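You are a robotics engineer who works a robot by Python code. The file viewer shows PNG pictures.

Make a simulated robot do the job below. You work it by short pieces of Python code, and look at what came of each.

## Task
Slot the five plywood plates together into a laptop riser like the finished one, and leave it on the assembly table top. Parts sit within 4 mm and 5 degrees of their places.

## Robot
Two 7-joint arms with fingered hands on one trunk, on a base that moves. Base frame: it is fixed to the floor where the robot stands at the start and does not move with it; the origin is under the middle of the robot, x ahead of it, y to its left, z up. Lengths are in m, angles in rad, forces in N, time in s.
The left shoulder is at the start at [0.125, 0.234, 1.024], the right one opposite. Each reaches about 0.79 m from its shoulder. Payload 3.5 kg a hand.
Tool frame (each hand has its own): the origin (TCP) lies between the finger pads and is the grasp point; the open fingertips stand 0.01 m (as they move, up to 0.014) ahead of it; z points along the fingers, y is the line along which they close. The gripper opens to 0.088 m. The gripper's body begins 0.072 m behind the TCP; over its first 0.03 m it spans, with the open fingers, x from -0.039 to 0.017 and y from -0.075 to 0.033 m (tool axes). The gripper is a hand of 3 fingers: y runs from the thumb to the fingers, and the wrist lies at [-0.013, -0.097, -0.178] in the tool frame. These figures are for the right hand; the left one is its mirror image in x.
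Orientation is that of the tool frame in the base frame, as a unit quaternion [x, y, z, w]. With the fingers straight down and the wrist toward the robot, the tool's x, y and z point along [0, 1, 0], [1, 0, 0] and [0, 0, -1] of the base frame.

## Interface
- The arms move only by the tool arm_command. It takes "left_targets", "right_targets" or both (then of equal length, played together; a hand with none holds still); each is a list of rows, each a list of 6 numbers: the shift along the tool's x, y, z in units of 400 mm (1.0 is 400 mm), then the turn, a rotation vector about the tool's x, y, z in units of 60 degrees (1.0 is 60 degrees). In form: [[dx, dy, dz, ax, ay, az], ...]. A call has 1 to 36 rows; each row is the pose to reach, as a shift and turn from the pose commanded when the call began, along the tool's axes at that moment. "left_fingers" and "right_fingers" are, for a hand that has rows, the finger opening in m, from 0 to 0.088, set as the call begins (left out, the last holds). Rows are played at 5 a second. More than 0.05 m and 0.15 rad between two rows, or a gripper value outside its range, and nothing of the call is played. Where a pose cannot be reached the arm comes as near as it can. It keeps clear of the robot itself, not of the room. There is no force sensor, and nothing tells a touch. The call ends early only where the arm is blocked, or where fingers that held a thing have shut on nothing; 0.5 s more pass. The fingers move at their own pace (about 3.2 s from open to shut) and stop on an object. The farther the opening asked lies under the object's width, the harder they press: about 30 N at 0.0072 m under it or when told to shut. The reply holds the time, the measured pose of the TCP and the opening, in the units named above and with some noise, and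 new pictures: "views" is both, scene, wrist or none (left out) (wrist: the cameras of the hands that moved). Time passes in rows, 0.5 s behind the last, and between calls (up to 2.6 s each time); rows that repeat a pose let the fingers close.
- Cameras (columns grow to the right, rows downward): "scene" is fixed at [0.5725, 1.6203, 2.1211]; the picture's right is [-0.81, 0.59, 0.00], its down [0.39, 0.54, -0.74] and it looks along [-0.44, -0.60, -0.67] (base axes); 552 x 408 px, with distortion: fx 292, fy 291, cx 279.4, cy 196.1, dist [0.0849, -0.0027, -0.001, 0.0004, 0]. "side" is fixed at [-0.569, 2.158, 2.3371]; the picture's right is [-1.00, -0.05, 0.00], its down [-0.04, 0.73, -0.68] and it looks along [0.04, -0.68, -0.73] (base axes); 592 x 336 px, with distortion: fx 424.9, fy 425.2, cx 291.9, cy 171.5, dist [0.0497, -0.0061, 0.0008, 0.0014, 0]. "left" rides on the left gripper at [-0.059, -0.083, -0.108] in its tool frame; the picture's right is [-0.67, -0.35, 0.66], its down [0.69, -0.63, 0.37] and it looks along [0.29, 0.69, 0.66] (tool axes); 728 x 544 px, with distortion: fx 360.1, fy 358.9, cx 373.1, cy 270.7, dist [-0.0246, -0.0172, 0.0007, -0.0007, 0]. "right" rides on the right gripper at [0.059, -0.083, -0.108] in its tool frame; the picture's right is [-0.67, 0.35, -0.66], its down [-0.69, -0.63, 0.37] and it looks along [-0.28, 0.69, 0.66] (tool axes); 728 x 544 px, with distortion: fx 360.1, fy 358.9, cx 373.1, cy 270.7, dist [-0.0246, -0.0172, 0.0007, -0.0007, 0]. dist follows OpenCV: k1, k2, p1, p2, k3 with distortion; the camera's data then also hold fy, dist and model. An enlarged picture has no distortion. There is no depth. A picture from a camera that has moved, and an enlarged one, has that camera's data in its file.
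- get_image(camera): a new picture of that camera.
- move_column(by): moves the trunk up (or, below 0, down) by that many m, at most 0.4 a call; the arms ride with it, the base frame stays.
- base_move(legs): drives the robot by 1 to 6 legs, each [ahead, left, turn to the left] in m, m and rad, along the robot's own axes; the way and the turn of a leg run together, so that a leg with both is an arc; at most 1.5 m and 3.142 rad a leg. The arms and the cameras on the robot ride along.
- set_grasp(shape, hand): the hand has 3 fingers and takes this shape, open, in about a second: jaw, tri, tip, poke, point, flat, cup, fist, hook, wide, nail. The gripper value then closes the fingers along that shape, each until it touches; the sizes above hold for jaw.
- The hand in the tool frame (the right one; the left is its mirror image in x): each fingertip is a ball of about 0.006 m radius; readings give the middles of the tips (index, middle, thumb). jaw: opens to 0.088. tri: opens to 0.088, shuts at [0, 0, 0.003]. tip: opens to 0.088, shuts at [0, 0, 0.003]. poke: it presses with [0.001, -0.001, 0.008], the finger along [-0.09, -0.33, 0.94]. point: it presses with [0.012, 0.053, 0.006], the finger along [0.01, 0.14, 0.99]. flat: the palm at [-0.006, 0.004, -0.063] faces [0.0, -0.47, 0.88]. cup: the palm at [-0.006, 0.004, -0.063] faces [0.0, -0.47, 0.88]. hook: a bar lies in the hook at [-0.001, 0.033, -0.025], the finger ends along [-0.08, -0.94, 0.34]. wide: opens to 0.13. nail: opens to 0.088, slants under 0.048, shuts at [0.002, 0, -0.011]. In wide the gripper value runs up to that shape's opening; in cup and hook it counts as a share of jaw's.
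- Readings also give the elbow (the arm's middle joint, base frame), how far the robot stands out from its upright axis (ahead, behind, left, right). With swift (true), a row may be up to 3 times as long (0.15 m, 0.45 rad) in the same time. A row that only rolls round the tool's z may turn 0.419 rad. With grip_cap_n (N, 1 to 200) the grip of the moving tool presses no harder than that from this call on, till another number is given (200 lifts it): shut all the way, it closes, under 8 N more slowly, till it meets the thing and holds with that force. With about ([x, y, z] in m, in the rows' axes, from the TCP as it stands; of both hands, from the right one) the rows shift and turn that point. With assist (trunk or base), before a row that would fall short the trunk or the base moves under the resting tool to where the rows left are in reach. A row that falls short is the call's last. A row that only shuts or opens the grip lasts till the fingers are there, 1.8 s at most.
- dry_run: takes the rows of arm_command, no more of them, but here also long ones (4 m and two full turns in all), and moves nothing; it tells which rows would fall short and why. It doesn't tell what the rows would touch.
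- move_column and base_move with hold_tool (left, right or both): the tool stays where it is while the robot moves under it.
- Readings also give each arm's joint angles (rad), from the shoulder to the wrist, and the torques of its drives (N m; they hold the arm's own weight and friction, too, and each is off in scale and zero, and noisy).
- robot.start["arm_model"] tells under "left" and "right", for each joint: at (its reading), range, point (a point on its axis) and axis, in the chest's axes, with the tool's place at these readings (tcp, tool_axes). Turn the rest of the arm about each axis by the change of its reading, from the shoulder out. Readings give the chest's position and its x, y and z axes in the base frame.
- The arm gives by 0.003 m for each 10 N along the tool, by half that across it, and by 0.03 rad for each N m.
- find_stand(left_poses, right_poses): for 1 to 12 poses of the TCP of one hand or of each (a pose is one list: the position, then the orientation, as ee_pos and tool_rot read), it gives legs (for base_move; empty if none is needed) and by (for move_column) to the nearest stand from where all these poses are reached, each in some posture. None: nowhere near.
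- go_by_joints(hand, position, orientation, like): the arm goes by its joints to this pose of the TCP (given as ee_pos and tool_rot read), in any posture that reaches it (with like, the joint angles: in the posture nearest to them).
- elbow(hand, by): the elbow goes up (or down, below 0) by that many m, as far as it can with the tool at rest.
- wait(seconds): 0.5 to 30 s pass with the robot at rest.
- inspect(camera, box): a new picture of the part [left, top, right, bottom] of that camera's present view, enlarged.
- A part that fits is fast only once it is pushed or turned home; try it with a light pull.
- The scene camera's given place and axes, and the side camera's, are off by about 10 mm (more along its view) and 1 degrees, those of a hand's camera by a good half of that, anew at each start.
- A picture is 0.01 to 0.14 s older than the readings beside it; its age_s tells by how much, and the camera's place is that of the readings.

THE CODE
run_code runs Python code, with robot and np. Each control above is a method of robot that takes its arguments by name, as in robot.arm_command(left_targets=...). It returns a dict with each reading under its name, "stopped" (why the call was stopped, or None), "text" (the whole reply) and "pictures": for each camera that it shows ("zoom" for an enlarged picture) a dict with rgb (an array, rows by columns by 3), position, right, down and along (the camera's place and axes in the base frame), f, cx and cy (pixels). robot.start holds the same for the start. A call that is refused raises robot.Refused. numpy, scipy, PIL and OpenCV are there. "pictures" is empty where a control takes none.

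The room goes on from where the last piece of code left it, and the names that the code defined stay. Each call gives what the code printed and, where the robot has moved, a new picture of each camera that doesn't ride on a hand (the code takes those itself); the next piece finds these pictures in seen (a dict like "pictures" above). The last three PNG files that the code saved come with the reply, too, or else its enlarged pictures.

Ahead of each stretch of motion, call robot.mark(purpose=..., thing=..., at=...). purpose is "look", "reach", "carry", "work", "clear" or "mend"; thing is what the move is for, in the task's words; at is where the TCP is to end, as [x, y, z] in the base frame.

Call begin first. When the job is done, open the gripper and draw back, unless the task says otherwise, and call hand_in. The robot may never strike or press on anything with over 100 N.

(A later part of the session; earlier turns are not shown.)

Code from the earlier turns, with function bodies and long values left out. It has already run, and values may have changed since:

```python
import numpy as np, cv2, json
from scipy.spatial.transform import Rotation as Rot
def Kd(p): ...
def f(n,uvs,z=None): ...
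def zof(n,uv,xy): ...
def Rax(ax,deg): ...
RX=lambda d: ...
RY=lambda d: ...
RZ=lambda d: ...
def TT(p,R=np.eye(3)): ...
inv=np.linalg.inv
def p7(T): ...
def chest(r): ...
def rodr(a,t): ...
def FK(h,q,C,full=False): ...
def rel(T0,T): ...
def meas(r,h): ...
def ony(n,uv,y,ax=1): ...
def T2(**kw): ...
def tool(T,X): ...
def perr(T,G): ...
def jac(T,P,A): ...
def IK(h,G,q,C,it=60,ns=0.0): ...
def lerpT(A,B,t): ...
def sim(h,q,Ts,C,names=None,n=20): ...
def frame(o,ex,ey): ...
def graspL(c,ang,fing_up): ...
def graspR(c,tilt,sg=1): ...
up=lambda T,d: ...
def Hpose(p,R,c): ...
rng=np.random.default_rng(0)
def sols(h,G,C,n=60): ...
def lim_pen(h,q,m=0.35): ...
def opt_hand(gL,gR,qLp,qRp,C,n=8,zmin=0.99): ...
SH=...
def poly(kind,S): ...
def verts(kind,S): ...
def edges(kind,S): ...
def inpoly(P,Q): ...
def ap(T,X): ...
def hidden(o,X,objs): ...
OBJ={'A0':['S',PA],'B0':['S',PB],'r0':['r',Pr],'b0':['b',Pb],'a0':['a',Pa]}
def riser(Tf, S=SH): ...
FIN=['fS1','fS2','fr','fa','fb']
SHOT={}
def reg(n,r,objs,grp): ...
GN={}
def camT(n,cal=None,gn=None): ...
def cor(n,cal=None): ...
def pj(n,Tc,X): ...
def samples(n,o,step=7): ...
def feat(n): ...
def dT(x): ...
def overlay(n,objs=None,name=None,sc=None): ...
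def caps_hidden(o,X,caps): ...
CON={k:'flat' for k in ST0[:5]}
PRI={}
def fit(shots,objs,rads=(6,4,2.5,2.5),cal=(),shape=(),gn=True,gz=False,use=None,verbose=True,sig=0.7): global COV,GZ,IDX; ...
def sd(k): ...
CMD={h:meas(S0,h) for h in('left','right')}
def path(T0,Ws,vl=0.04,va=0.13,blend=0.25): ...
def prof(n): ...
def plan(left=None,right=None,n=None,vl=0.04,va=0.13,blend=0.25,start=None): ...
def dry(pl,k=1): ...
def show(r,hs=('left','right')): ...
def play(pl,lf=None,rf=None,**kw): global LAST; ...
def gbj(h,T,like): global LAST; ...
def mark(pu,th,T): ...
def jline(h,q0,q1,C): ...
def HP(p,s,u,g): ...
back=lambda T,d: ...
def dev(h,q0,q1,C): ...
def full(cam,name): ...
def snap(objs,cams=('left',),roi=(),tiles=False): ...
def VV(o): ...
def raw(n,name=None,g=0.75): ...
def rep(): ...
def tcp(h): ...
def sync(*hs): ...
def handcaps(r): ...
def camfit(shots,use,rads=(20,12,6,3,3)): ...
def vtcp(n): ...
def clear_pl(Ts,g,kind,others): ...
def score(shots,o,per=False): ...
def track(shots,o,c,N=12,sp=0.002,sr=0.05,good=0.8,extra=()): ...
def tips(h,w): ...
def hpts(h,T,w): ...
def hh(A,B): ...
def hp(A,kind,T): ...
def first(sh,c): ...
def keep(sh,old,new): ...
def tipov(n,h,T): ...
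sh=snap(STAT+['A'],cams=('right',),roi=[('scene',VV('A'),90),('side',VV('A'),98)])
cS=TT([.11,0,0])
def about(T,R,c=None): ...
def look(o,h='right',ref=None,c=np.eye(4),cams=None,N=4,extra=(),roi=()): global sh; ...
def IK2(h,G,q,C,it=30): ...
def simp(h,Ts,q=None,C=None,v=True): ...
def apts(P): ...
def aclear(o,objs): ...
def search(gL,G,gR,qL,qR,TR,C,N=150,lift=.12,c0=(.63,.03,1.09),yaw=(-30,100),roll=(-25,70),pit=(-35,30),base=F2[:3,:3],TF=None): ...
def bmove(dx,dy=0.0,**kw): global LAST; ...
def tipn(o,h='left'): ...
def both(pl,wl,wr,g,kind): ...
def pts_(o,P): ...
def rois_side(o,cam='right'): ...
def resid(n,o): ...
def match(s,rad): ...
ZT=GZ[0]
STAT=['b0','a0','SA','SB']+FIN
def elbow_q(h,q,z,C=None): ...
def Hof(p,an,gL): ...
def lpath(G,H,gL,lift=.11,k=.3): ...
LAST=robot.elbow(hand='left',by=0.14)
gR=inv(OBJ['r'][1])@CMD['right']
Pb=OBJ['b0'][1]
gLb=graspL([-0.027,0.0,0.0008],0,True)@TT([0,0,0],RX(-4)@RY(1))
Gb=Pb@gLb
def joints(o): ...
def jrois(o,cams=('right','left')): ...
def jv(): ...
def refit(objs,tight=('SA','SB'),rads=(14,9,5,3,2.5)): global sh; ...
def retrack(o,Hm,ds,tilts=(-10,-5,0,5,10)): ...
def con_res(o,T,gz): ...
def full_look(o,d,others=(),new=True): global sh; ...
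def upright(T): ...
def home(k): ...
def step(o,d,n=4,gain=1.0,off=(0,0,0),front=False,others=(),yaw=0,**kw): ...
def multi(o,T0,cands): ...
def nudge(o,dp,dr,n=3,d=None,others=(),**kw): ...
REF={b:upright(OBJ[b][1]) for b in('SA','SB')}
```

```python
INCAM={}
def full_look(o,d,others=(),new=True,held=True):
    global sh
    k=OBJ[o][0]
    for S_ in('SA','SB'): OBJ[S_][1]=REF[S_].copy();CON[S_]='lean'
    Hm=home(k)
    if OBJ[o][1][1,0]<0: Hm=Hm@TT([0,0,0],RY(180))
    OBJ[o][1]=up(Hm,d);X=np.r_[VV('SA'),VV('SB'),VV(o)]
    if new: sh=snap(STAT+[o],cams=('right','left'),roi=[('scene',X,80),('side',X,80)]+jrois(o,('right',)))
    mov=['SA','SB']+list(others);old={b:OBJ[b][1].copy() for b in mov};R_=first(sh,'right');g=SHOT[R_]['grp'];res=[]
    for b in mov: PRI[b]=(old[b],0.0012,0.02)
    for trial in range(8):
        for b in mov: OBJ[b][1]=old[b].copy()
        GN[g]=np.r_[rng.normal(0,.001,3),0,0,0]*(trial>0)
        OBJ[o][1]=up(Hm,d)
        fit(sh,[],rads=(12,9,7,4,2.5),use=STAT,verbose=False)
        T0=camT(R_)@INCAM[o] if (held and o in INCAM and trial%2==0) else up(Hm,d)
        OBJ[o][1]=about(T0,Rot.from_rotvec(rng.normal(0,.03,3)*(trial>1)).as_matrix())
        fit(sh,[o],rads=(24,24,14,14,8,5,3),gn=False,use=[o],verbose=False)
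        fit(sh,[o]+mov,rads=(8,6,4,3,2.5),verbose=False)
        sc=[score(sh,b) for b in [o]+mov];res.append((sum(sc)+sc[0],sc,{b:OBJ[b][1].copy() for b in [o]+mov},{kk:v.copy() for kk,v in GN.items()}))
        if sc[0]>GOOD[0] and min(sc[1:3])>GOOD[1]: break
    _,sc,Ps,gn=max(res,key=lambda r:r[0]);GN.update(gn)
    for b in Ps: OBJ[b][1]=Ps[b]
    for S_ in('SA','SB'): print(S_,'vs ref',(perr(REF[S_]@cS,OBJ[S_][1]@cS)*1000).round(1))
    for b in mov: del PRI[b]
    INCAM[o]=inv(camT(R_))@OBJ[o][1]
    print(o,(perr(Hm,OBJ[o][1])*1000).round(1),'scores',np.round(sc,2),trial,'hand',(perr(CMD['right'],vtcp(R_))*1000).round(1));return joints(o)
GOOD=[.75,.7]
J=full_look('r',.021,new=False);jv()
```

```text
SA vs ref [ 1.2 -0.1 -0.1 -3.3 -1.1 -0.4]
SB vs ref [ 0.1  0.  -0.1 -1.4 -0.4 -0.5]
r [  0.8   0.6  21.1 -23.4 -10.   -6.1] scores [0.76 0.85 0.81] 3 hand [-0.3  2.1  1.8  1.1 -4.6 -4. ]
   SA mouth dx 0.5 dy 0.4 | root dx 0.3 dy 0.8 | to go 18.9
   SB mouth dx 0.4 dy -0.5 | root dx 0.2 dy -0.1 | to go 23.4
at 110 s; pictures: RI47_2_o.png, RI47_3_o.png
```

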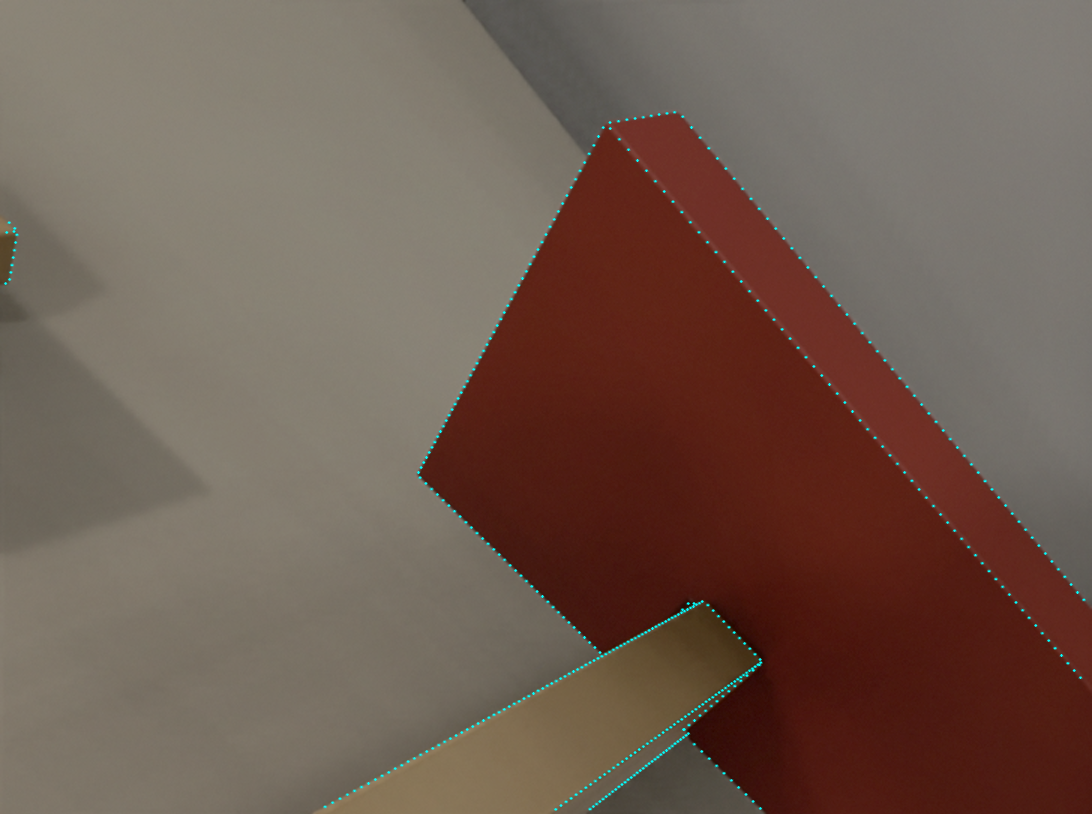

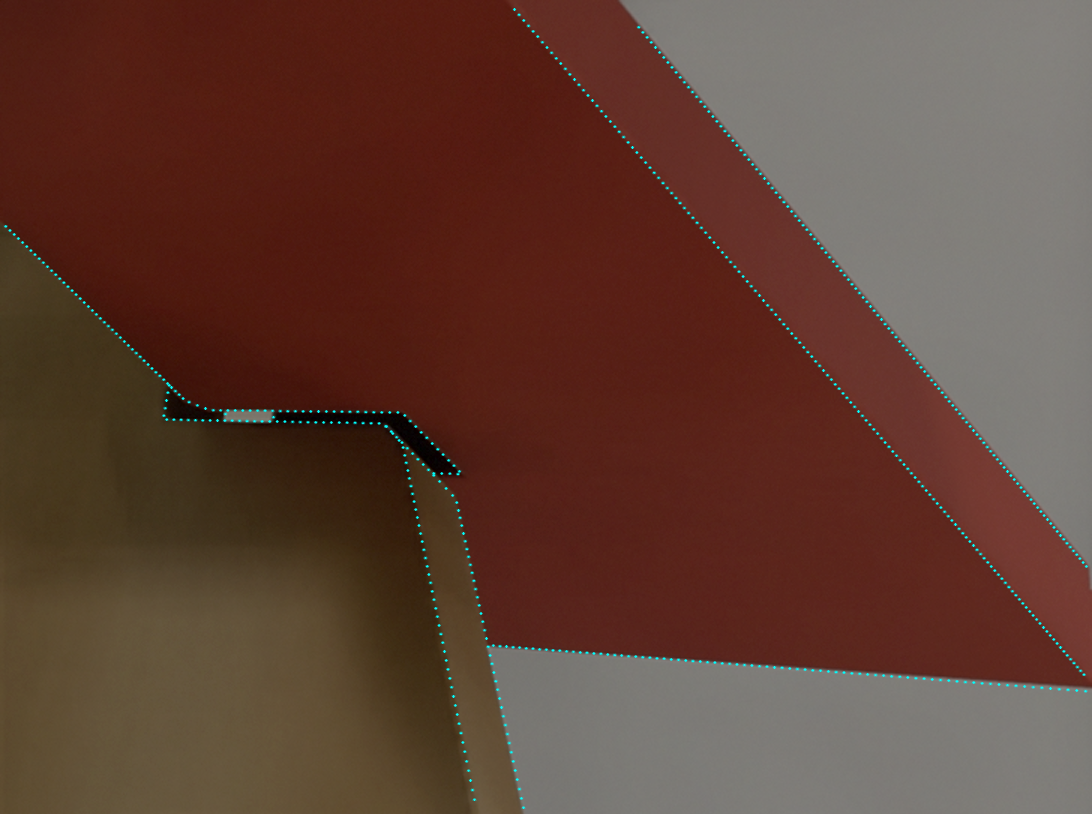

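```python
REF={b:upright(OBJ[b][1]) for b in('SA','SB')}
J=nudge('r',(-0.3,-0.3,-4.5),(20,6,-2),4)
```

```text
right [0.8439, -0.1288, 0.8688] err [ 1.4  0.4  1.9 -6.4 -6.3  2.7] w 0.0035 q [ 1.88  0.62 -1.42  0.84  1.49 -1.19  1.07] elb [0.4786, -0.2669, 1.0513]
t 111.0 stopped None chest [0.1214, 0.0005, 1.0214]
{"right joints allow a turn about the tool's z of": [0.524, -0.698]}
[20.65, 5.06, 5.91, -1.14, -0.36, 0.12, 0.09] [[4.1, 6.3, 2.6], [-9.8, 5.5, 3.6], [-0.5, -9.8, 2.2]]
['LE48', 'RI48', 'SC48_0', 'SI48_1', 'RI48_2', 'RI48_3']
SA vs ref [ 0.1  0.5 -0.1 -1.3 -0.6  4. ]
SB vs ref [-0.3 -0.3 -0.1 -2.9 -0.3 -2.6]
r [ -0.1   0.9  16.7 -21.9  -5.2  -2.7] scores [0.74 0.86 0.84] 6 hand [-0.6  2.5  1.9 -5.2 -4.6  0.3]
   SA mouth dx 0.2 dy -0.1 | root dx 0.1 dy 0.3 | to go 14.7
   SB mouth dx 0.1 dy 0.3 | root dx -0.0 dy 0.7 | to go 18.8
at 111 s; pictures: scene, side, RI48_o.png
```

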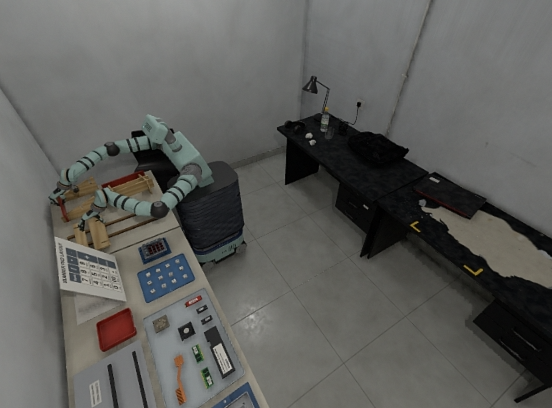

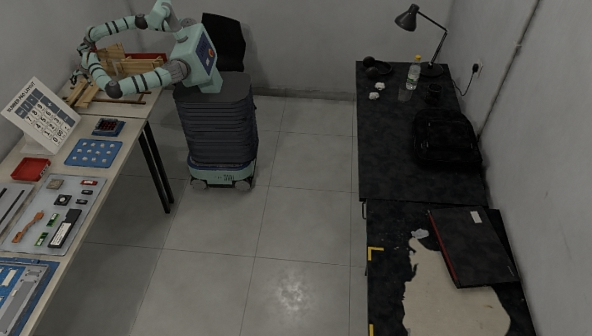

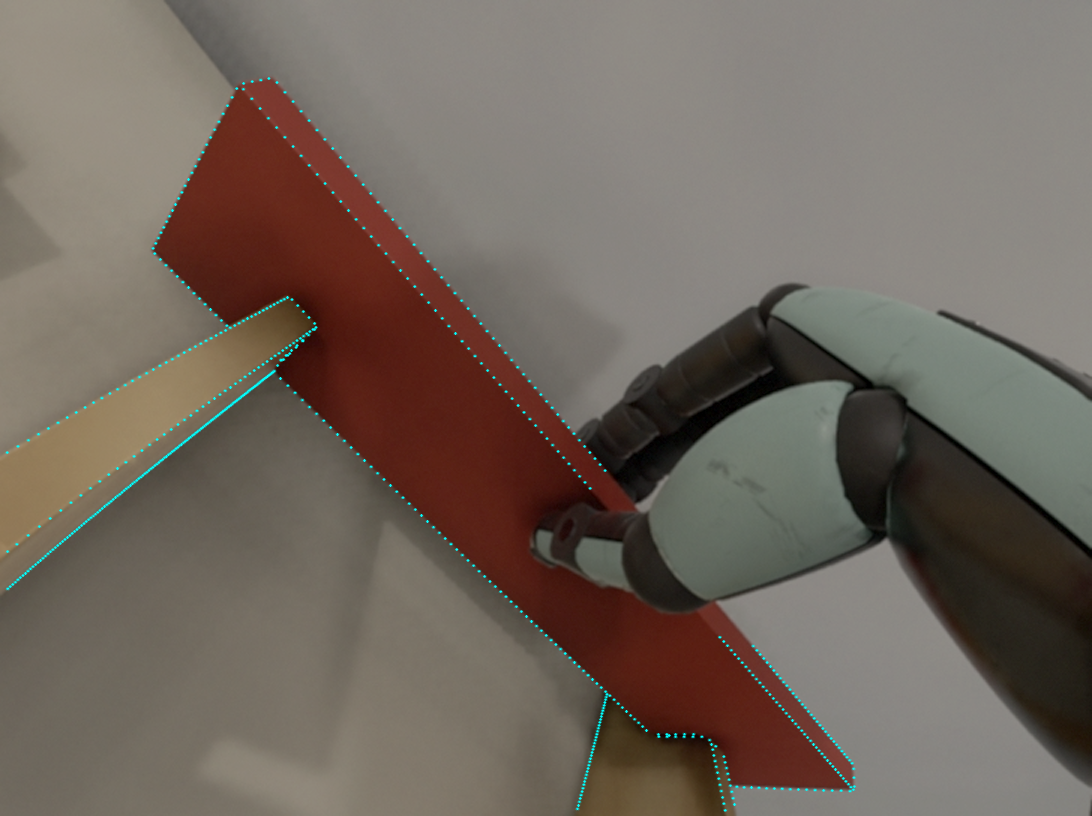

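```python
REF={b:upright(OBJ[b][1]) for b in('SA','SB')};GOOD=[.7,.7]
J=nudge('r',(0,-0.6,-17.0),(20,3,0),7)
```

```text
right [0.8438, -0.1294, 0.8528] err [ 1.3  0.7  2.6 -5.1 -5.   1.8] w 0.0035 q [ 1.85  0.62 -1.41  0.85  1.47 -1.15  1.07] elb [0.4774, -0.2711, 1.0423]
t 112.6 stopped None chest [0.1213, 0.0005, 1.0214]
{"right joints allow a turn about the tool's z of": [0.698, -0.698]}
[20.37, 4.38, 6.21, -1.41, -0.28, 0.09, 0.06] [[4.1, 6.3, 2.6], [-9.8, 5.5, 3.6], [-0.5, -9.8, 2.2]]
['LE49', 'RI49', 'SC49_0', 'SI49_1', 'RI49_2', 'RI49_3']
SA vs ref [ 0.1 -0.4 -0.1 -3.4 -0.6 -4.3]
SB vs ref [-0.9  0.1 -0.   0.8 -0.2 -3.8]
r [-0.3 -0.3  0.3 -4.9  0.1 -5.1] scores [0.74 0.85 0.81] 0 hand [-0.7  2.   2.4 -4.1 -2.6  2.4]
   SA mouth dx 0.1 dy 0.0 | root dx 0.1 dy 0.0 | to go -0.1
   SB mouth dx 0.2 dy -0.0 | root dx 0.2 dy 0.1 | to go 0.8
at 113 s; pictures: scene, side, RI49_o.png
```

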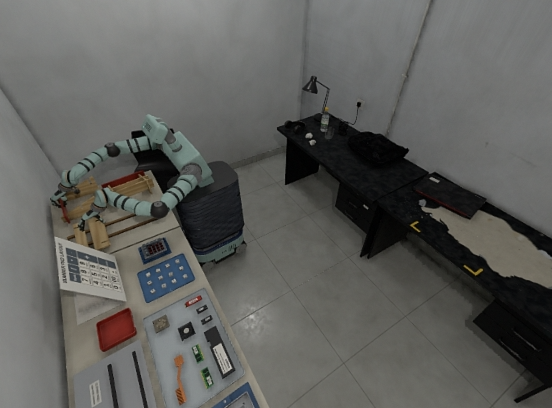

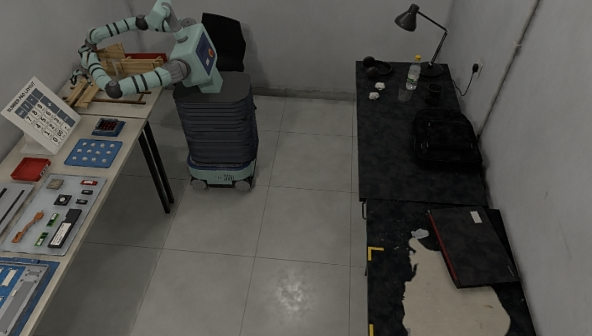

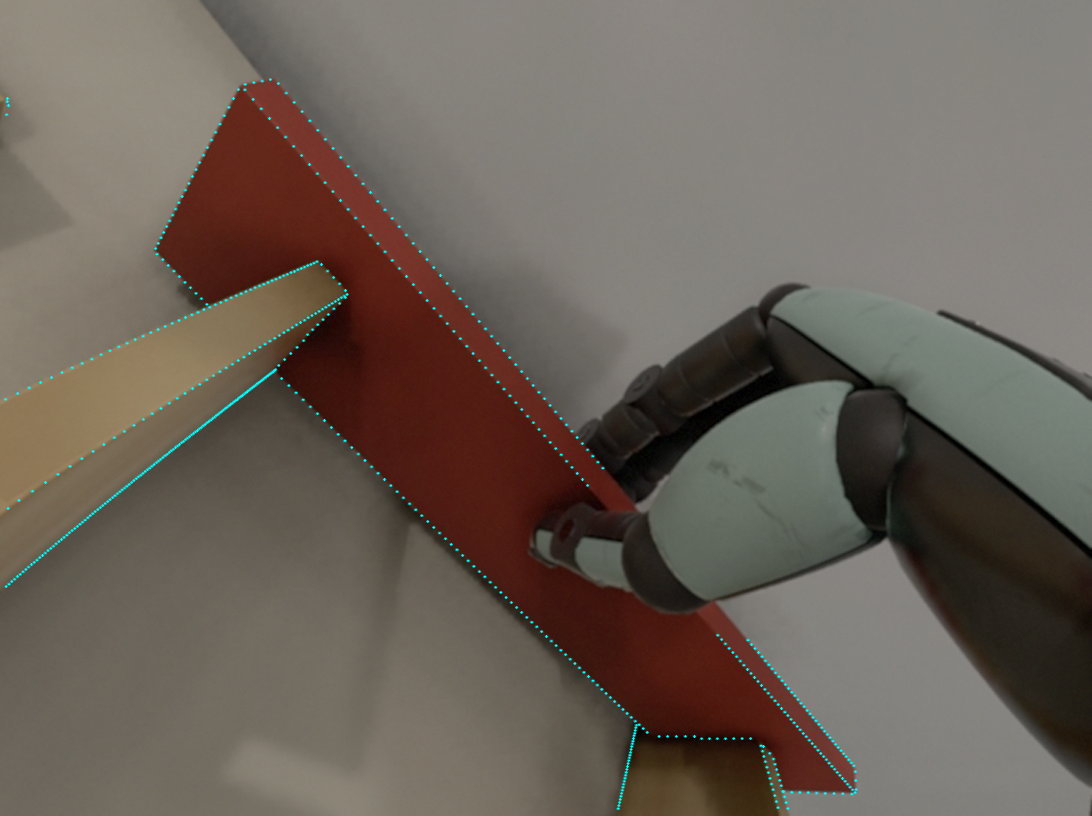

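```python
REF={b:upright(OBJ[b][1]) for b in('SA','SB')};T0=CMD['right'].copy()
J=nudge('r',(0,0,-3.2),(0,0,0),3,d=0)
J=nudge('r',(0,0,5.4),(0,0,0),3,d=0.002)
```

```text
right [0.8437, -0.1298, 0.8524] err [ 1.2  0.3  5.4 -3.7 -6.4  1.9] w 0.0033 q [ 1.85  0.62 -1.41  0.84  1.47 -1.15  1.06] elb [0.4815, -0.2699, 1.0422]
t 113.6 stopped None chest [0.1207, -0.0006, 1.0231]
{"right joints allow a turn about the tool's z of": [0.524, -0.698]}
[15.86, 1.23, 4.23, -0.05, 0.52, 0.06, 0.09] [[7.6, 5.7, 3.0], [-9.8, 5.5, 3.6], [-0.3, -9.7, 2.0]]
['LE50', 'RI50', 'SC50_0', 'SI50_1', 'RI50_2', 'RI50_3']
SA vs ref [-0.1  0.  -0.2 -4.5 -0.8  1.3]
SB vs ref [ 0.  -0.  -0.1 -0.6 -0.   2.1]
r [-0.   0.4 -0.3 -1.  -3.4  1.9] scores [0.75 0.86 0.85] 0 hand [-0.7  1.3  4.7 -4.3 -4.3  1. ]
   SA mouth dx 0.0 dy 0.2 | root dx -0.0 dy 0.1 | to go -0.2
   SB mouth dx 0.3 dy 0.1 | root dx 0.2 dy 0.1 | to go -0.1
right [0.8433, -0.1302, 0.8547] err [ 0.8 -0.1  2.3 -5.1 -5.   1.8] w 0.003 q [ 1.86  0.62 -1.41  0.85  1.47 -1.16  1.07] elb [0.4768, -0.2703, 1.0421]
t 114.6 stopped None chest [0.1217, 0.0012, 1.0222]
{"right joints allow a turn about the tool's z of": [0.698, -0.698]}
[20.36, 4.19, 6.24, -1.36, -0.27, 0.2, 0.02] [[6.0, 5.8, 3.1], [-9.8, 5.5, 3.6], [-0.3, -9.7, 2.0]]
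['LE51', 'RI51', 'SC51_0', 'SI51_1', 'RI51_2', 'RI51_3']
SA vs ref [-0.6  0.5 -0.1 -3.2 -0.7  7.7]
SB vs ref [ 0.1  0.5  0.1 -0.4  0.4  6.3]
r [-0.3  1.2  1.8 -0.9 -9.2  4.5] scores [0.73 0.86 0.83] 4 hand [-1.1  1.7  2.2 -5.1 -5.2 -0. ]
   SA mouth dx 0.1 dy 0.1 | root dx -0.0 dy 0.0 | to go 1.8
   SB mouth dx 0.4 dy 0.1 | root dx 0.2 dy 0.1 | to go 1.9
at 115 s; pictures: scene, side, RI50_o.png, RI51_o.png
```

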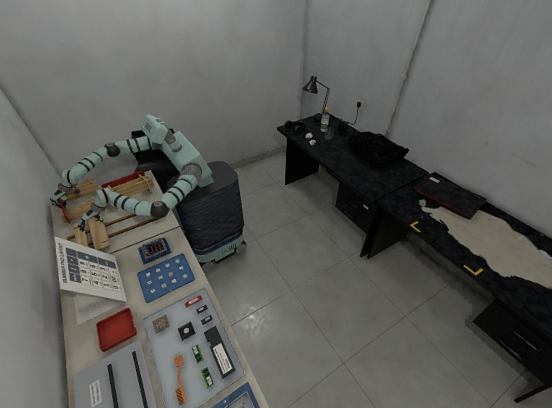

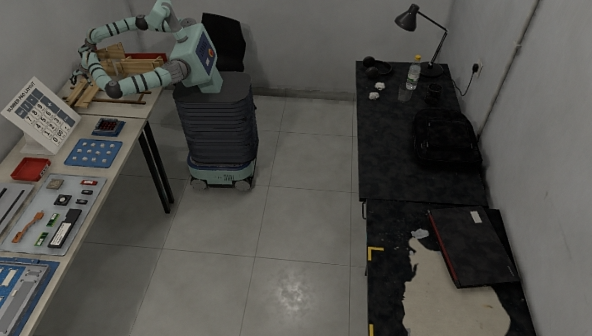

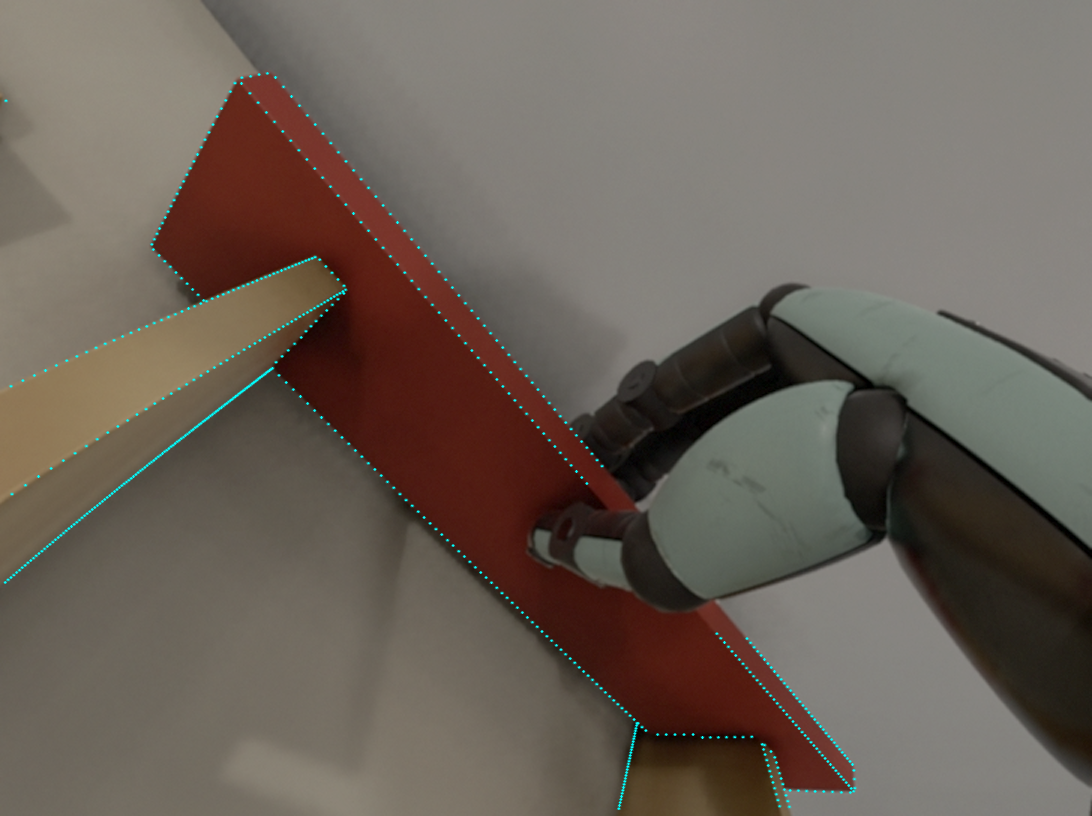

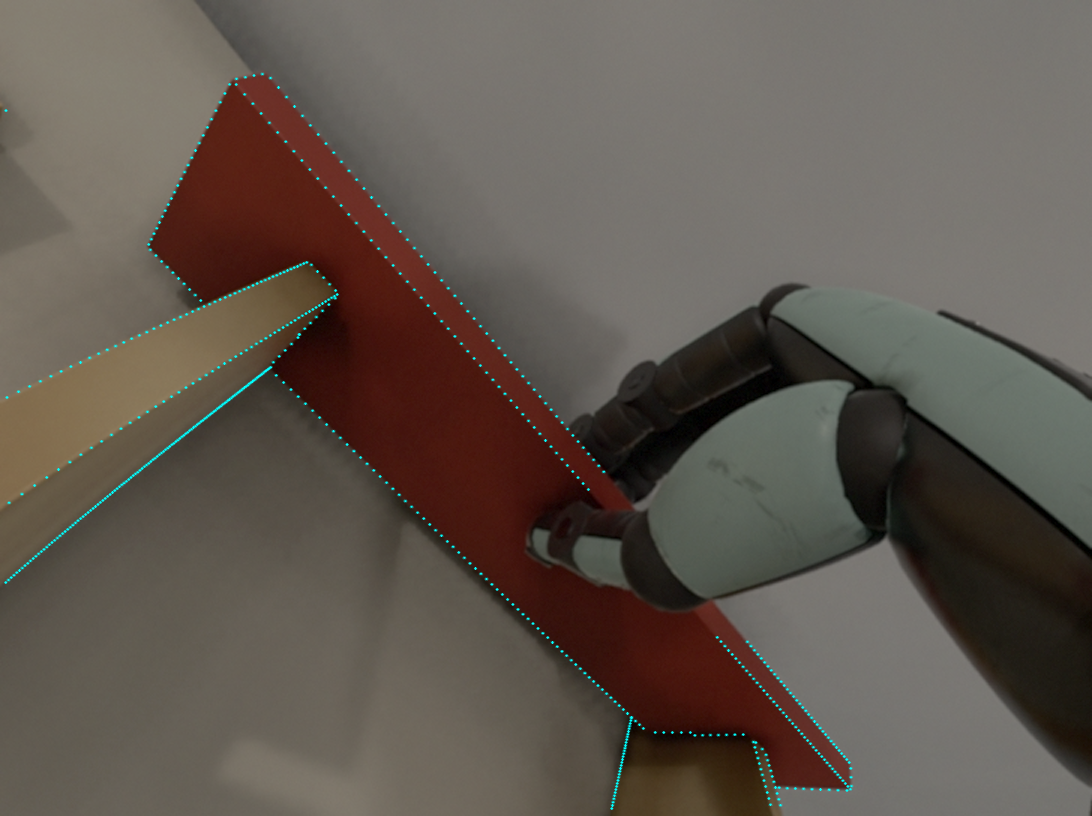

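```python
REF={b:upright(OBJ[b][1]) for b in('SA','SB')}
play(plan(right=[up(CMD['right'],-.0045)],n=3))
mark('clear','red plate',up(CMD['right'],.06))
play({'right':[CMD['right']]},rf=0.032)
J=full_look('r',0,held=False);overlay(first(sh,'scene'))
for k in 'rab':
    i={'r':'1','a':'2','b':'3'}[k];c=[SH['s'+i],0,0];print(k,home(k)[:3,3],home(k)[:3,0],round(1000*(np.linalg.norm(ap(OBJ['SA'][1],c)-ap(OBJ['SB'][1],c))-2*SH['sp']),2))
print((perr(CMD['left'],vtcp(first(sh,'left')))*1000).round(1))
gRb=graspR([0.012,SH['Hb']/2-0.014,-0.002],2,-1)
print([[int(1000*hh(hpts('left',gLb,wl),hpts('right',back(gRb,d),wr))) for d in(.04,.02,0)] for wl,wr in((.068,.032),(.09,.005))])
qL=simp('left',plan(left=[Gb])['left'])['q'];TFb=home('b')@TT([0,0,0],RY(180))@gRb
out=search(gLb,Gb,gRb,qL,LAST['right_joint angles'],CMD['right'],chest(LAST),400,c0=(.69,.03,1.07),yaw=(45,110),roll=(5,60),pit=(-40,15),TF=TFb)
```

```text
right [0.844, -0.1301, 0.8507] err [ 1.5 -0.   2.8 -3.7 -6.3  3.3] w 0.003 q [ 1.85  0.62 -1.41  0.84  1.47 -1.15  1.06] elb [0.4804, -0.2696, 1.0432]
t 115.4 stopped None chest [0.1204, 0.0005, 1.0227]
{"right joints allow a turn about the tool's z of": [0.698, -0.698]}
right [0.8448, -0.1295, 0.8496] err [ 2.3  0.6  1.7 -3.7 -6.4  1.9] w 0.0307 q [ 1.85  0.62 -1.41  0.84  1.47 -1.15  1.07] elb [0.4795, -0.2741, 1.0381]
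t 117.0 stopped None chest [0.1224, 0.0012, 1.0229]
{"right joints allow a turn about the tool's z of": [0.698, -0.698]}
['LE52', 'RI52', 'SC52_0', 'SI52_1', 'RI52_2', 'RI52_3']
SA vs ref [-0.2  0.2 -0.1 -2.6 -0.8  1.3]
SB vs ref [ 0.4  0.  -0.1  1.2 -0.2  3.5]
r [ 0.1  0.4 -0.1 -0.3  0.4  4.5] scores [0.75 0.87 0.83] 0 hand [-0.7  1.6  2.2 -4.1 -3.1  1.7]
   SA mouth dx -0.2 dy 0.1 | root dx -0.2 dy 0.0 | to go -0.0
   SB mouth dx 0.1 dy 0.1 | root dx 0.1 dy 0.1 | to go 0.0
r [ 0.8418 -0.1419  0.8374] [0.0092 1.     0.    ] -0.02
a [ 0.7569 -0.1425  0.8537] [0.0092 1.     0.    ] -0.03
b [ 0.672  -0.1432  0.872 ] [0.0092 1.     0.    ] -0.03
[ 0.6 -0.  -0.6  0.9  1.2  5.8]
[[18, 16, 11], [19, 17, 9]]
l 4 [ 1.48  1.02 -1.09  1.63  1.25 -1.35  1.38] {'err': 0.0, 'step': 0.075, 'ez': 0.992, 'wz': 0.989, 'marg': 0.888, 'q6': 1.351} [0.43 0.41 0.99] [0.62 0.2  0.99]
34.7 [0.69 0.02 1.01] [ 92.  15. -23.] up [ 0.25 -0.38  0.89] 
    16 [ 1.6   0.82 -1.32  2.01 -0.1  -1.62  1.82] 0.06 0.16 12 [ 2.02  0.82 -1.18  1.28  2.11 -1.54  1.56] 0.13
34.7 [0.71 0.02 1.04] [ 91.   6. -28.] up [ 0.1  -0.47  0.88] 
    17 [ 1.64  0.83 -1.34  1.9  -0.31 -1.46  1.77] 0.05 0.17 12 [ 2.01  0.9  -1.16  1.36  1.96 -1.35  1.52] 0.1
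35.7 [0.67 0.05 1.01] [104.  10. -35.] up [ 0.27 -0.52  0.81] 
    16 [ 1.68  0.87 -1.47  2.12  0.02 -1.9   1.75] 0.06 0.15 13 [ 1.88  0.86 -1.1   1.42  2.05 -1.25  1.36] 0.11
35.8 [ 0.7  -0.04  1.1 ] [ 98.   7. -27.] up [ 0.18 -0.43  0.89] 
    17 [ 1.94  0.67 -1.44  1.83  0.12 -1.78  1.82] 0.07 0.13 13 [ 2.07  0.96 -1.08  1.21  2.22 -1.58  1.32] 0.15
35.9 [0.7  0.05 1.01] [ 72.  18. -19.] up [ 0.18 -0.4   0.9 ] 
    16 [ 1.29  0.97 -0.96  2.03 -0.42 -0.89  1.71] 0.06 0.23 13 [ 2.15  0.73 -1.31  1.28  2.1  -1.67  2.04] 0.17
35.9 [0.72 0.04 1.06] [ 82.   9. -30.] up [ 0.06 -0.51  0.86] 
    17 [ 1.5   0.95 -1.1   1.92 -0.44 -1.    1.64] 0.1 0.21 13 [ 2.1   0.83 -1.22  1.31  1.95 -1.42  1.79] 0.13
at 117 s; pictures: scene, side, SC52_0_o.png
```

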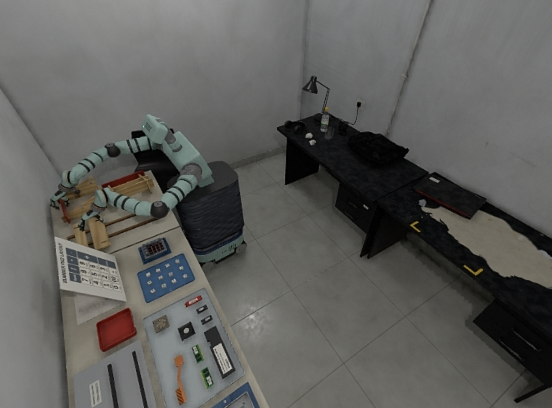

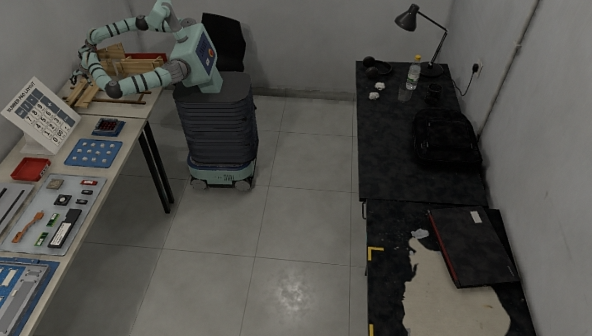

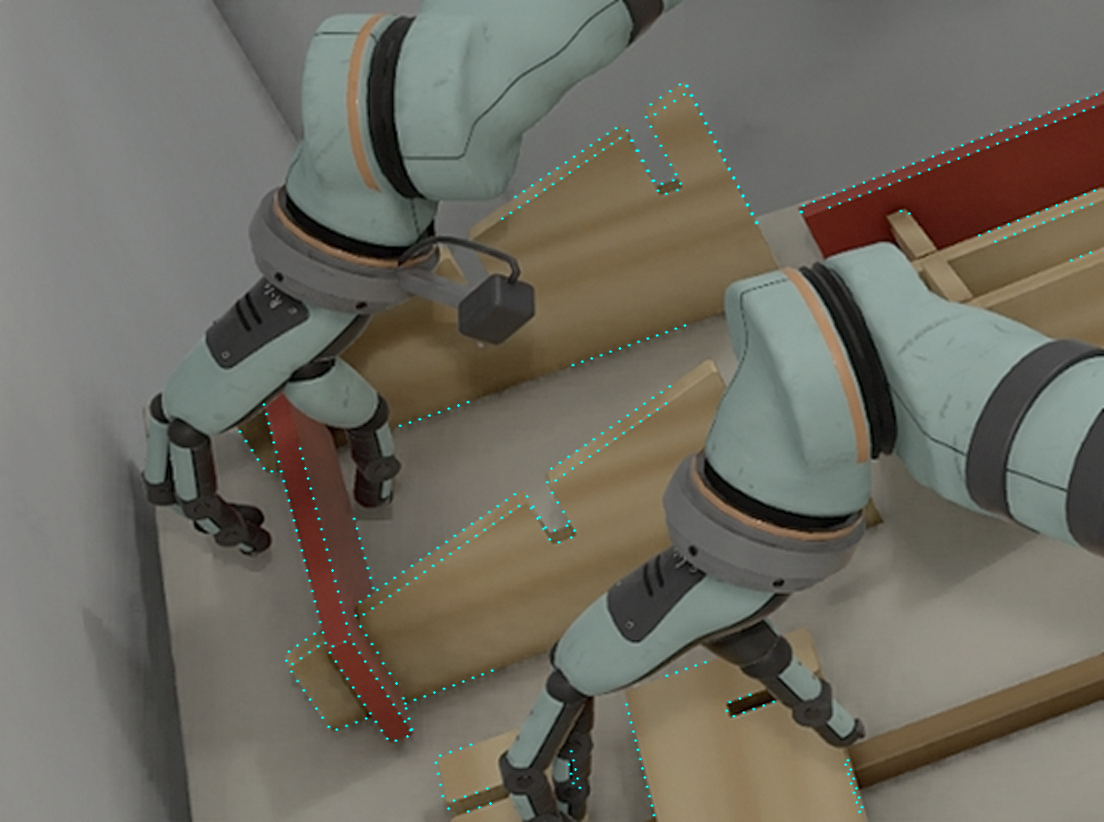

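```python
OBJ['b']=['b',Pb.copy()]
STAT=['a0','SA','SB','r']+FIN
print([ (k,np.round(OBJ[k][1][:3,3],4)) for k in ('r','r2','r3','SA','SB')], np.round(home('r')[:3,3],4))
print(SH)
for c,H,a,b,W,an in out[:8]: print(round(c,1),(H@gLb)[:3,3].round(3),np.round(an),len(a['P']),len(b['P']),round(a['cl'],3))
print(np.round(TFb,3)); print(np.round(home('b')@TT([0,0,0],RY(180))@gRb,3))
```

```text
[('r', array([ 0.8418, -0.1418,  0.8373])), ('r2', array([0.6683, 0.0383, 1.0655])), ('r3', array([ 0.8409, -0.1402,  0.8977])), ('SA', array([ 0.8676, -0.0468,  0.8009])), ('SB', array([ 0.8658, -0.2366,  0.8009]))] [ 0.8418 -0.1419  0.8374]
{'t': 0.008701495881790868, 'w': 0.00950519172545702, 'ch': 0.0015305899575507132, 'L': 0.21969765530222704, 'h0': 0.039761125474716844, 'h1': 0.11976083289707379, 's1': 0.02488539460417892, 's2': 0.10981037723190192, 's3': 0.19474568964371186, 'b1': 0.02780861411305031, 'b2': 0.051851560658276986, 'b3': 0.07181823540792864, 'CL': 0.2596602941752954, 'sp': 0.094922836840348, 'Hr': 0.057630874175558074, 'dr': 0.020189169570645975, 'Ha': 0.04574341689726433, 'da': 0.021933310829259353, 'Hb': 0.07070229451740918, 'db': 0.03611659228806961}
34.7 [0.691 0.023 1.012] [ 92.  15. -23.] 16 12 0.06
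34.7 [0.711 0.016 1.041] [ 91.   6. -28.] 17 12 0.048
35.7 [0.665 0.053 1.006] [104.  10. -35.] 16 13 0.064
35.8 [ 0.696 -0.037  1.1  ] [ 98.   7. -27.] 17 13 0.075
35.9 [0.695 0.05  1.009] [ 72.  18. -19.] 16 13 0.058
35.9 [0.719 0.039 1.058] [ 82.   9. -30.] 17 13 0.101
36.2 [0.692 0.027 1.082] [ 75.  13. -15.] 16 14 0.109
36.4 [0.667 0.003 1.076] [86. 14. -1.] 16 14 0.07
[[ 0.009  1.     0.     0.674]
 [ 0.999 -0.009  0.035 -0.155]
 [ 0.035  0.    -0.999  0.893]
 [ 0.     0.     0.     1.   ]]
[[ 0.009  1.     0.     0.674]
 [ 0.999 -0.009  0.035 -0.155]
 [ 0.035  0.    -0.999  0.893]
 [ 0.     0.     0.     1.   ]]
at 117 s; pictures: none, as the robot has not moved
```

```python
TFb=home('b')@TT([0,0,0],RY(180))@gRb
print('hand vs FIN',[int(1000*hp(hpts('right',TFb,0.032),*OBJ[b])) for b in FIN+['SA','SB','r']])
print([ (b,VV(b).min(0).round(3),VV(b).max(0).round(3)) for b in FIN])
TR0=up(CMD['right'],0.085)
a0_=simp('left',plan(left=[Gb],n=5)['left']);r0_=simp('right',plan(right=[TR0],n=5)['right'])
for p,an in [((0.72,0.04,1.06),(82,9,-30)),((0.70,-0.04,1.10),(98,7,-27)),((0.692,0.027,1.07),(80,12,-20)),((0.70,0.02,1.05),(88,10,-26))]:
    print(p,an)
    H=Hof(p,an,gLb);pl=plan(left=lpath(up(Gb,.02),H,gLb,.11,.4),right=[back(H@gRb,.105)],vl=.03,va=.11,start={'left':up(Gb,.02),'right':TR0})
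    a=simp('left',pl['left'],a0_['q']);b=simp('right',pl['right'],r0_['q']);print('arm clear',round(aclear(a,FIN+['SA']),3),round(aclear(b,FIN+['SA','SB']),3))
    clear_pl(pl['left'],gLb,'b',FIN+['SA','a0'])
    print('hh',[int(1000*hh(hpts('left',x,.07),hpts('right',y,.03))) for x,y in zip(pl['left'],pl['right'])])
    print('rp',[int(1000*hp(hpts('right',y,.03),'b',x@inv(gLb))) for x,y in zip(pl['left'],pl['right'])])
    b2=simp('right',plan(right=[H@gRb],start={'right':back(H@gRb,.105)})['right'],b['q'])
    p3=plan(right=[TT(-0.025*H[:3,2])@H@gRb,up(TFb,.15),up(TFb,.095)],start={'right':H@gRb},vl=.03,va=.105)
    b3=simp('right',p3['right'],b2['q']);clear_pl(p3['right'],gRb,'b',FIN+['SA','SB'])
    print(np.round(H,2))
```

```text
hand vs FIN [55, 188, 41, 44, 95, 87, 58, 125]
[('fS1', array([ 0.575, -0.222,  0.801]), array([ 0.598, -0.002,  0.921])), ('fS2', array([ 0.385, -0.234,  0.801]), array([ 0.408, -0.014,  0.921])), ('fr', array([ 0.367, -0.216,  0.809]), array([ 0.626, -0.19 ,  0.867])), ('fa', array([ 0.362, -0.131,  0.831]), array([ 0.621, -0.105,  0.877])), ('fb', array([ 0.356, -0.046,  0.837]), array([ 0.616, -0.021,  0.908]))]
l 5 [ 1.48  1.02 -1.09  1.63  1.25 -1.35  1.38] {'err': 0.0, 'step': 0.065, 'ez': 0.992, 'wz': 0.989, 'marg': 0.887, 'q6': 1.351} [0.43 0.41 0.99] [0.62 0.2  0.99]
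r 5 [ 1.96  0.62 -1.35  0.77  1.6  -1.29  0.99] {'err': 0.0, 'step': 0.05, 'ez': 1.04, 'wz': 1.028, 'marg': 0.732, 'q6': 1.15} [ 0.48 -0.26  1.08] [ 0.73 -0.13  1.1 ]
(0.72, 0.04, 1.06) (82, 9, -30)
l 20 [ 1.5   0.95 -1.09  1.92 -0.44 -0.99  1.62] {'err': 0.0, 'step': 0.179, 'ez': 0.987, 'wz': 0.998, 'marg': 0.59, 'q6': 0.989} [0.44 0.39 0.99] [0.55 0.13 1.  ]
r 20 [ 2.22  0.88 -1.17  1.08  2.16 -1.61  1.63] {'err': 0.0, 'step': 0.037, 'ez': 1.078, 'wz': 1.108, 'marg': 0.703, 'q6': 1.294} [ 0.44 -0.32  1.17] [ 0.64 -0.16  1.3 ]
arm clear 0.102 0.131
clear [32, 49, 71, 72, 70, 66, 59, 52, 48, 45, 44, 44, 42, 41, 41, 41, 43, 45, 47, 47]
minz [41, 63, 92, 117, 135, 146, 152, 156, 158, 160, 160, 159, 157, 155, 153, 151, 150, 150, 150, 150] maxx 0.778 maxy 0.29
hh [175, 169, 162, 156, 151, 147, 147, 149, 144, 136, 131, 130, 120, 108, 97, 87, 78, 71, 67, 66]
rp [177, 168, 156, 144, 130, 114, 97, 80, 67, 58, 54, 55, 59, 63, 67, 71, 74, 78, 80, 81]
r 5 [ 2.1   0.83 -1.23  1.31  1.96 -1.41  1.78] {'err': 0.0, 'step': 0.072, 'ez': 1.134, 'wz': 1.216, 'marg': 0.863, 'q6': 1.406} [ 0.46 -0.31  1.13] [ 0.63 -0.1   1.22]
r 11 [ 2.03  1.17 -1.31  1.75  1.82 -1.59  1.58] {'err': 0.0, 'step': 0.081, 'ez': 1.126, 'wz': 1.166, 'marg': 0.764, 'q6': 1.403} [ 0.41 -0.4   1.13] [ 0.58 -0.17  1.17]
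clear [49, 57, 72, 83, 74, 62, 64, 60, 40, 23, 17]
minz [149, 147, 151, 157, 163, 170, 178, 175, 155, 136, 130] maxx 0.768 maxy 0.145
[[-0.2   0.06 -0.98  0.72]
 [-0.85 -0.51  0.14  0.02]
 [-0.49  0.86  0.16  1.05]
 [ 0.    0.    0.    1.  ]]
(0.7, -0.04, 1.1) (98, 7, -27)
l 20 [ 1.95  0.65 -1.45  1.81  0.12 -1.77  1.82] {'err': 0.0, 'step': 0.116, 'ez': 1.007, 'wz': 1.018, 'marg': 0.708, 'q6': 1.351} [0.48 0.27 1.07] [ 0.51 -0.01  1.03]
r 20 [ 2.28  0.81 -1.05  0.62  2.38 -1.88  1.11] {'err': 0.0, 'step': 0.045, 'ez': 1.078, 'wz': 1.109, 'marg': 0.482, 'q6': 1.294} [ 0.44 -0.29  1.18] [ 0.66 -0.24  1.35]
arm clear 0.073 0.131
clear [32, 49, 70, 70, 66, 60, 52, 52, 58, 66, 73, 80, 86, 91, 98, 105, 113, 121, 127, 129]
minz [40, 62, 91, 116, 135, 149, 158, 165, 171, 176, 179, 181, 183, 183, 184, 186, 189, 192, 195, 196] maxx 0.772 maxy 0.29
hh [177, 174, 172, 169, 164, 158, 153, 150, 147, 135, 128, 126, 116, 105, 94, 84, 77, 70, 67, 66]
rp [179, 173, 166, 158, 145, 128, 108, 87, 70, 59, 54, 55, 59, 63, 67, 71, 75, 78, 80, 81]
r 5 [ 2.07  0.96 -1.08  1.19  2.22 -1.57  1.29] {'err': 0.0, 'step': 0.181, 'ez': 1.134, 'wz': 1.261, 'marg': 0.645, 'q6': 1.568} [ 0.44 -0.35  1.13] [ 0.65 -0.19  1.26]
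r 10 [ 2.01  1.17 -1.29  1.75  1.82 -1.61  1.58] {'err': 0.0, 'step': 0.127, 'ez': 1.123, 'wz': 1.166, 'marg': 0.765, 'q6': 1.568} [ 0.41 -0.4   1.12] [ 0.58 -0.17  1.17]
clear [117, 116, 100, 86, 78, 74, 63, 41, 23, 17]
minz [195, 192, 189, 187, 186, 185, 177, 156, 137, 130] maxx 0.743 maxy 0.069
[[ 0.07  0.17 -0.98  0.7 ]
 [-0.89 -0.43 -0.14 -0.06]
 [-0.45  0.88  0.12  1.09]
 [ 0.    0.    0.    1.  ]]
(0.692, 0.027, 1.07) (80, 12, -20)
l 19 [ 1.56  0.94 -1.14  2.03 -0.25 -1.23  1.76] {'err': 0.0, 'step': 0.167, 'ez': 0.998, 'wz': 1.008, 'marg': 0.483, 'q6': 1.234} [0.44 0.38 1.  ] [0.52 0.11 1.01]
r 19 [ 2.35  0.76 -1.23  0.9   2.3  -1.9   1.67] {'err': 0.0, 'step': 0.044, 'ez': 1.079, 'wz': 1.109, 'marg': 0.564, 'q6': 1.294} [ 0.43 -0.27  1.2 ] [ 0.63 -0.13  1.35]
arm clear 0.101 0.132
clear [32, 50, 71, 71, 69, 65, 58, 54, 55, 58, 60, 62, 64, 65, 67, 70, 74, 77, 78]
minz [41, 63, 93, 118, 138, 151, 160, 167, 173, 177, 179, 180, 180, 180, 180, 181, 181, 182, 183] maxx 0.772 maxy 0.29
hh [175, 168, 159, 152, 146, 141, 141, 143, 132, 124, 121, 120, 107, 96, 85, 76, 70, 67, 66]
rp [178, 168, 156, 143, 127, 109, 89, 70, 57, 50, 50, 52, 56, 61, 66, 71, 76, 80, 81]
r 5 [ 2.21  0.82 -1.27  1.27  2.12 -1.67  1.84] {'err': 0.0, 'step': 0.119, 'ez': 1.161, 'wz': 1.253, 'marg': 0.739, 'q6': 1.668} [ 0.45 -0.3   1.16] [ 0.61 -0.08  1.25]
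r 10 [ 2.    1.17 -1.28  1.75  1.81 -1.61  1.58] {'err': 0.0, 'step': 0.101, 'ez': 1.122, 'wz': 1.166, 'marg': 0.765, 'q6': 1.611} [ 0.41 -0.41  1.12] [ 0.58 -0.17  1.17]
clear [78, 82, 90, 84, 69, 67, 61, 41, 23, 17]
minz [181, 178, 178, 179, 180, 183, 177, 155, 137, 130] maxx 0.745 maxy 0.133
[[-0.23  0.13 -0.96  0.69]
 [-0.91 -0.37  0.17  0.  ]
 [-0.33  0.92  0.21  1.06]
 [ 0.    0.    0.    1.  ]]
(0.7, 0.02, 1.05) (88, 10, -26)
l 19 [ 1.64  0.88 -1.29  1.98 -0.22 -1.41  1.76] {'err': 0.0, 'step': 0.154, 'ez': 1.007, 'wz': 0.987, 'marg': 0.534, 'q6': 1.351} [0.46 0.36 1.01] [0.52 0.08 0.99]
r 19 [ 2.22  0.87 -1.15  1.02  2.25 -1.7   1.48] {'err': 0.0, 'step': 0.04, 'ez': 1.078, 'wz': 1.109, 'marg': 0.616, 'q6': 1.294} [ 0.44 -0.31  1.17] [ 0.64 -0.17  1.31]
arm clear 0.072 0.131
clear [32, 50, 71, 71, 68, 61, 50, 42, 40, 39, 40, 41, 42, 44, 46, 49, 53, 56, 57]
minz [41, 64, 93, 118, 136, 146, 150, 153, 155, 156, 156, 154, 152, 150, 149, 148, 148, 148, 149] maxx 0.772 maxy 0.29
hh [175, 169, 163, 157, 151, 147, 145, 148, 138, 131, 128, 123, 110, 98, 88, 78, 71, 67, 66]
rp [178, 168, 157, 144, 130, 112, 92, 75, 62, 55, 54, 57, 62, 66, 70, 74, 78, 80, 81]
r 5 [ 2.08  0.88 -1.2   1.33  2.04 -1.47  1.64] {'err': 0.0, 'step': 0.101, 'ez': 1.131, 'wz': 1.217, 'marg': 0.818, 'q6': 1.469} [ 0.45 -0.33  1.13] [ 0.63 -0.12  1.22]
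r 10 [ 2.02  1.17 -1.31  1.75  1.82 -1.6   1.58] {'err': 0.0, 'step': 0.091, 'ez': 1.125, 'wz': 1.166, 'marg': 0.764, 'q6': 1.468} [ 0.41 -0.4   1.13] [ 0.58 -0.17  1.17]
clear [59, 65, 77, 75, 61, 63, 60, 40, 23, 17]
minz [147, 146, 152, 159, 168, 176, 175, 155, 136, 130] maxx 0.741 maxy 0.128
[[-0.11  0.14 -0.98  0.7 ]
 [-0.9  -0.44  0.03 -0.  ]
 [-0.43  0.89  0.17  1.04]
 [ 0.    0.    0.    1.  ]]
at 117 s; pictures: none, as the robot has not moved
```

```python
look('b','left',Pb,N=1);tipn('b');overlay(first(sh,'left'))
print((perr(CMD['left'],vtcp(first(sh,'left')))*1000).round(1))
print((perr(gLb,inv(OBJ['b'][1])@up(vtcp(first(sh,'left')),-0.08))*1000).round(1))
print(LAST['left_fingertips'])
```

```text
['LE53', 'SC53_0', 'SI53_1']
track b 0 [(162, 163), (78, 114), (89, 94)] sd [0.2 0.2 0.2 4.5 1.5 1.1]
plate [-0.4  0.   0.1 -1.2  0.9  1.2] hand [ 0.2 -0.  -0.4  0.7  0.9  6.5] tips [[-4.5, 47.3, 3.2], [9.1, 48.3, 3.9], [-0.5, -47.9, 2.3]]
tips on plate [[-22.7, 48.0, 80.3], [-36.3, 49.0, 80.0], [-26.2, -47.0, 74.7]] 0.0845
[ 0.2 -0.  -0.4  0.7  0.9  6.5]
[ 0.   0.6 -0.5 -0.2  2.   5.4]
[[-0.0045, 0.0473, 0.0032], [0.0091, 0.0483, 0.0039], [-0.0005, -0.0479, 0.0023]]
at 117 s; pictures: LE53_o.png
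```

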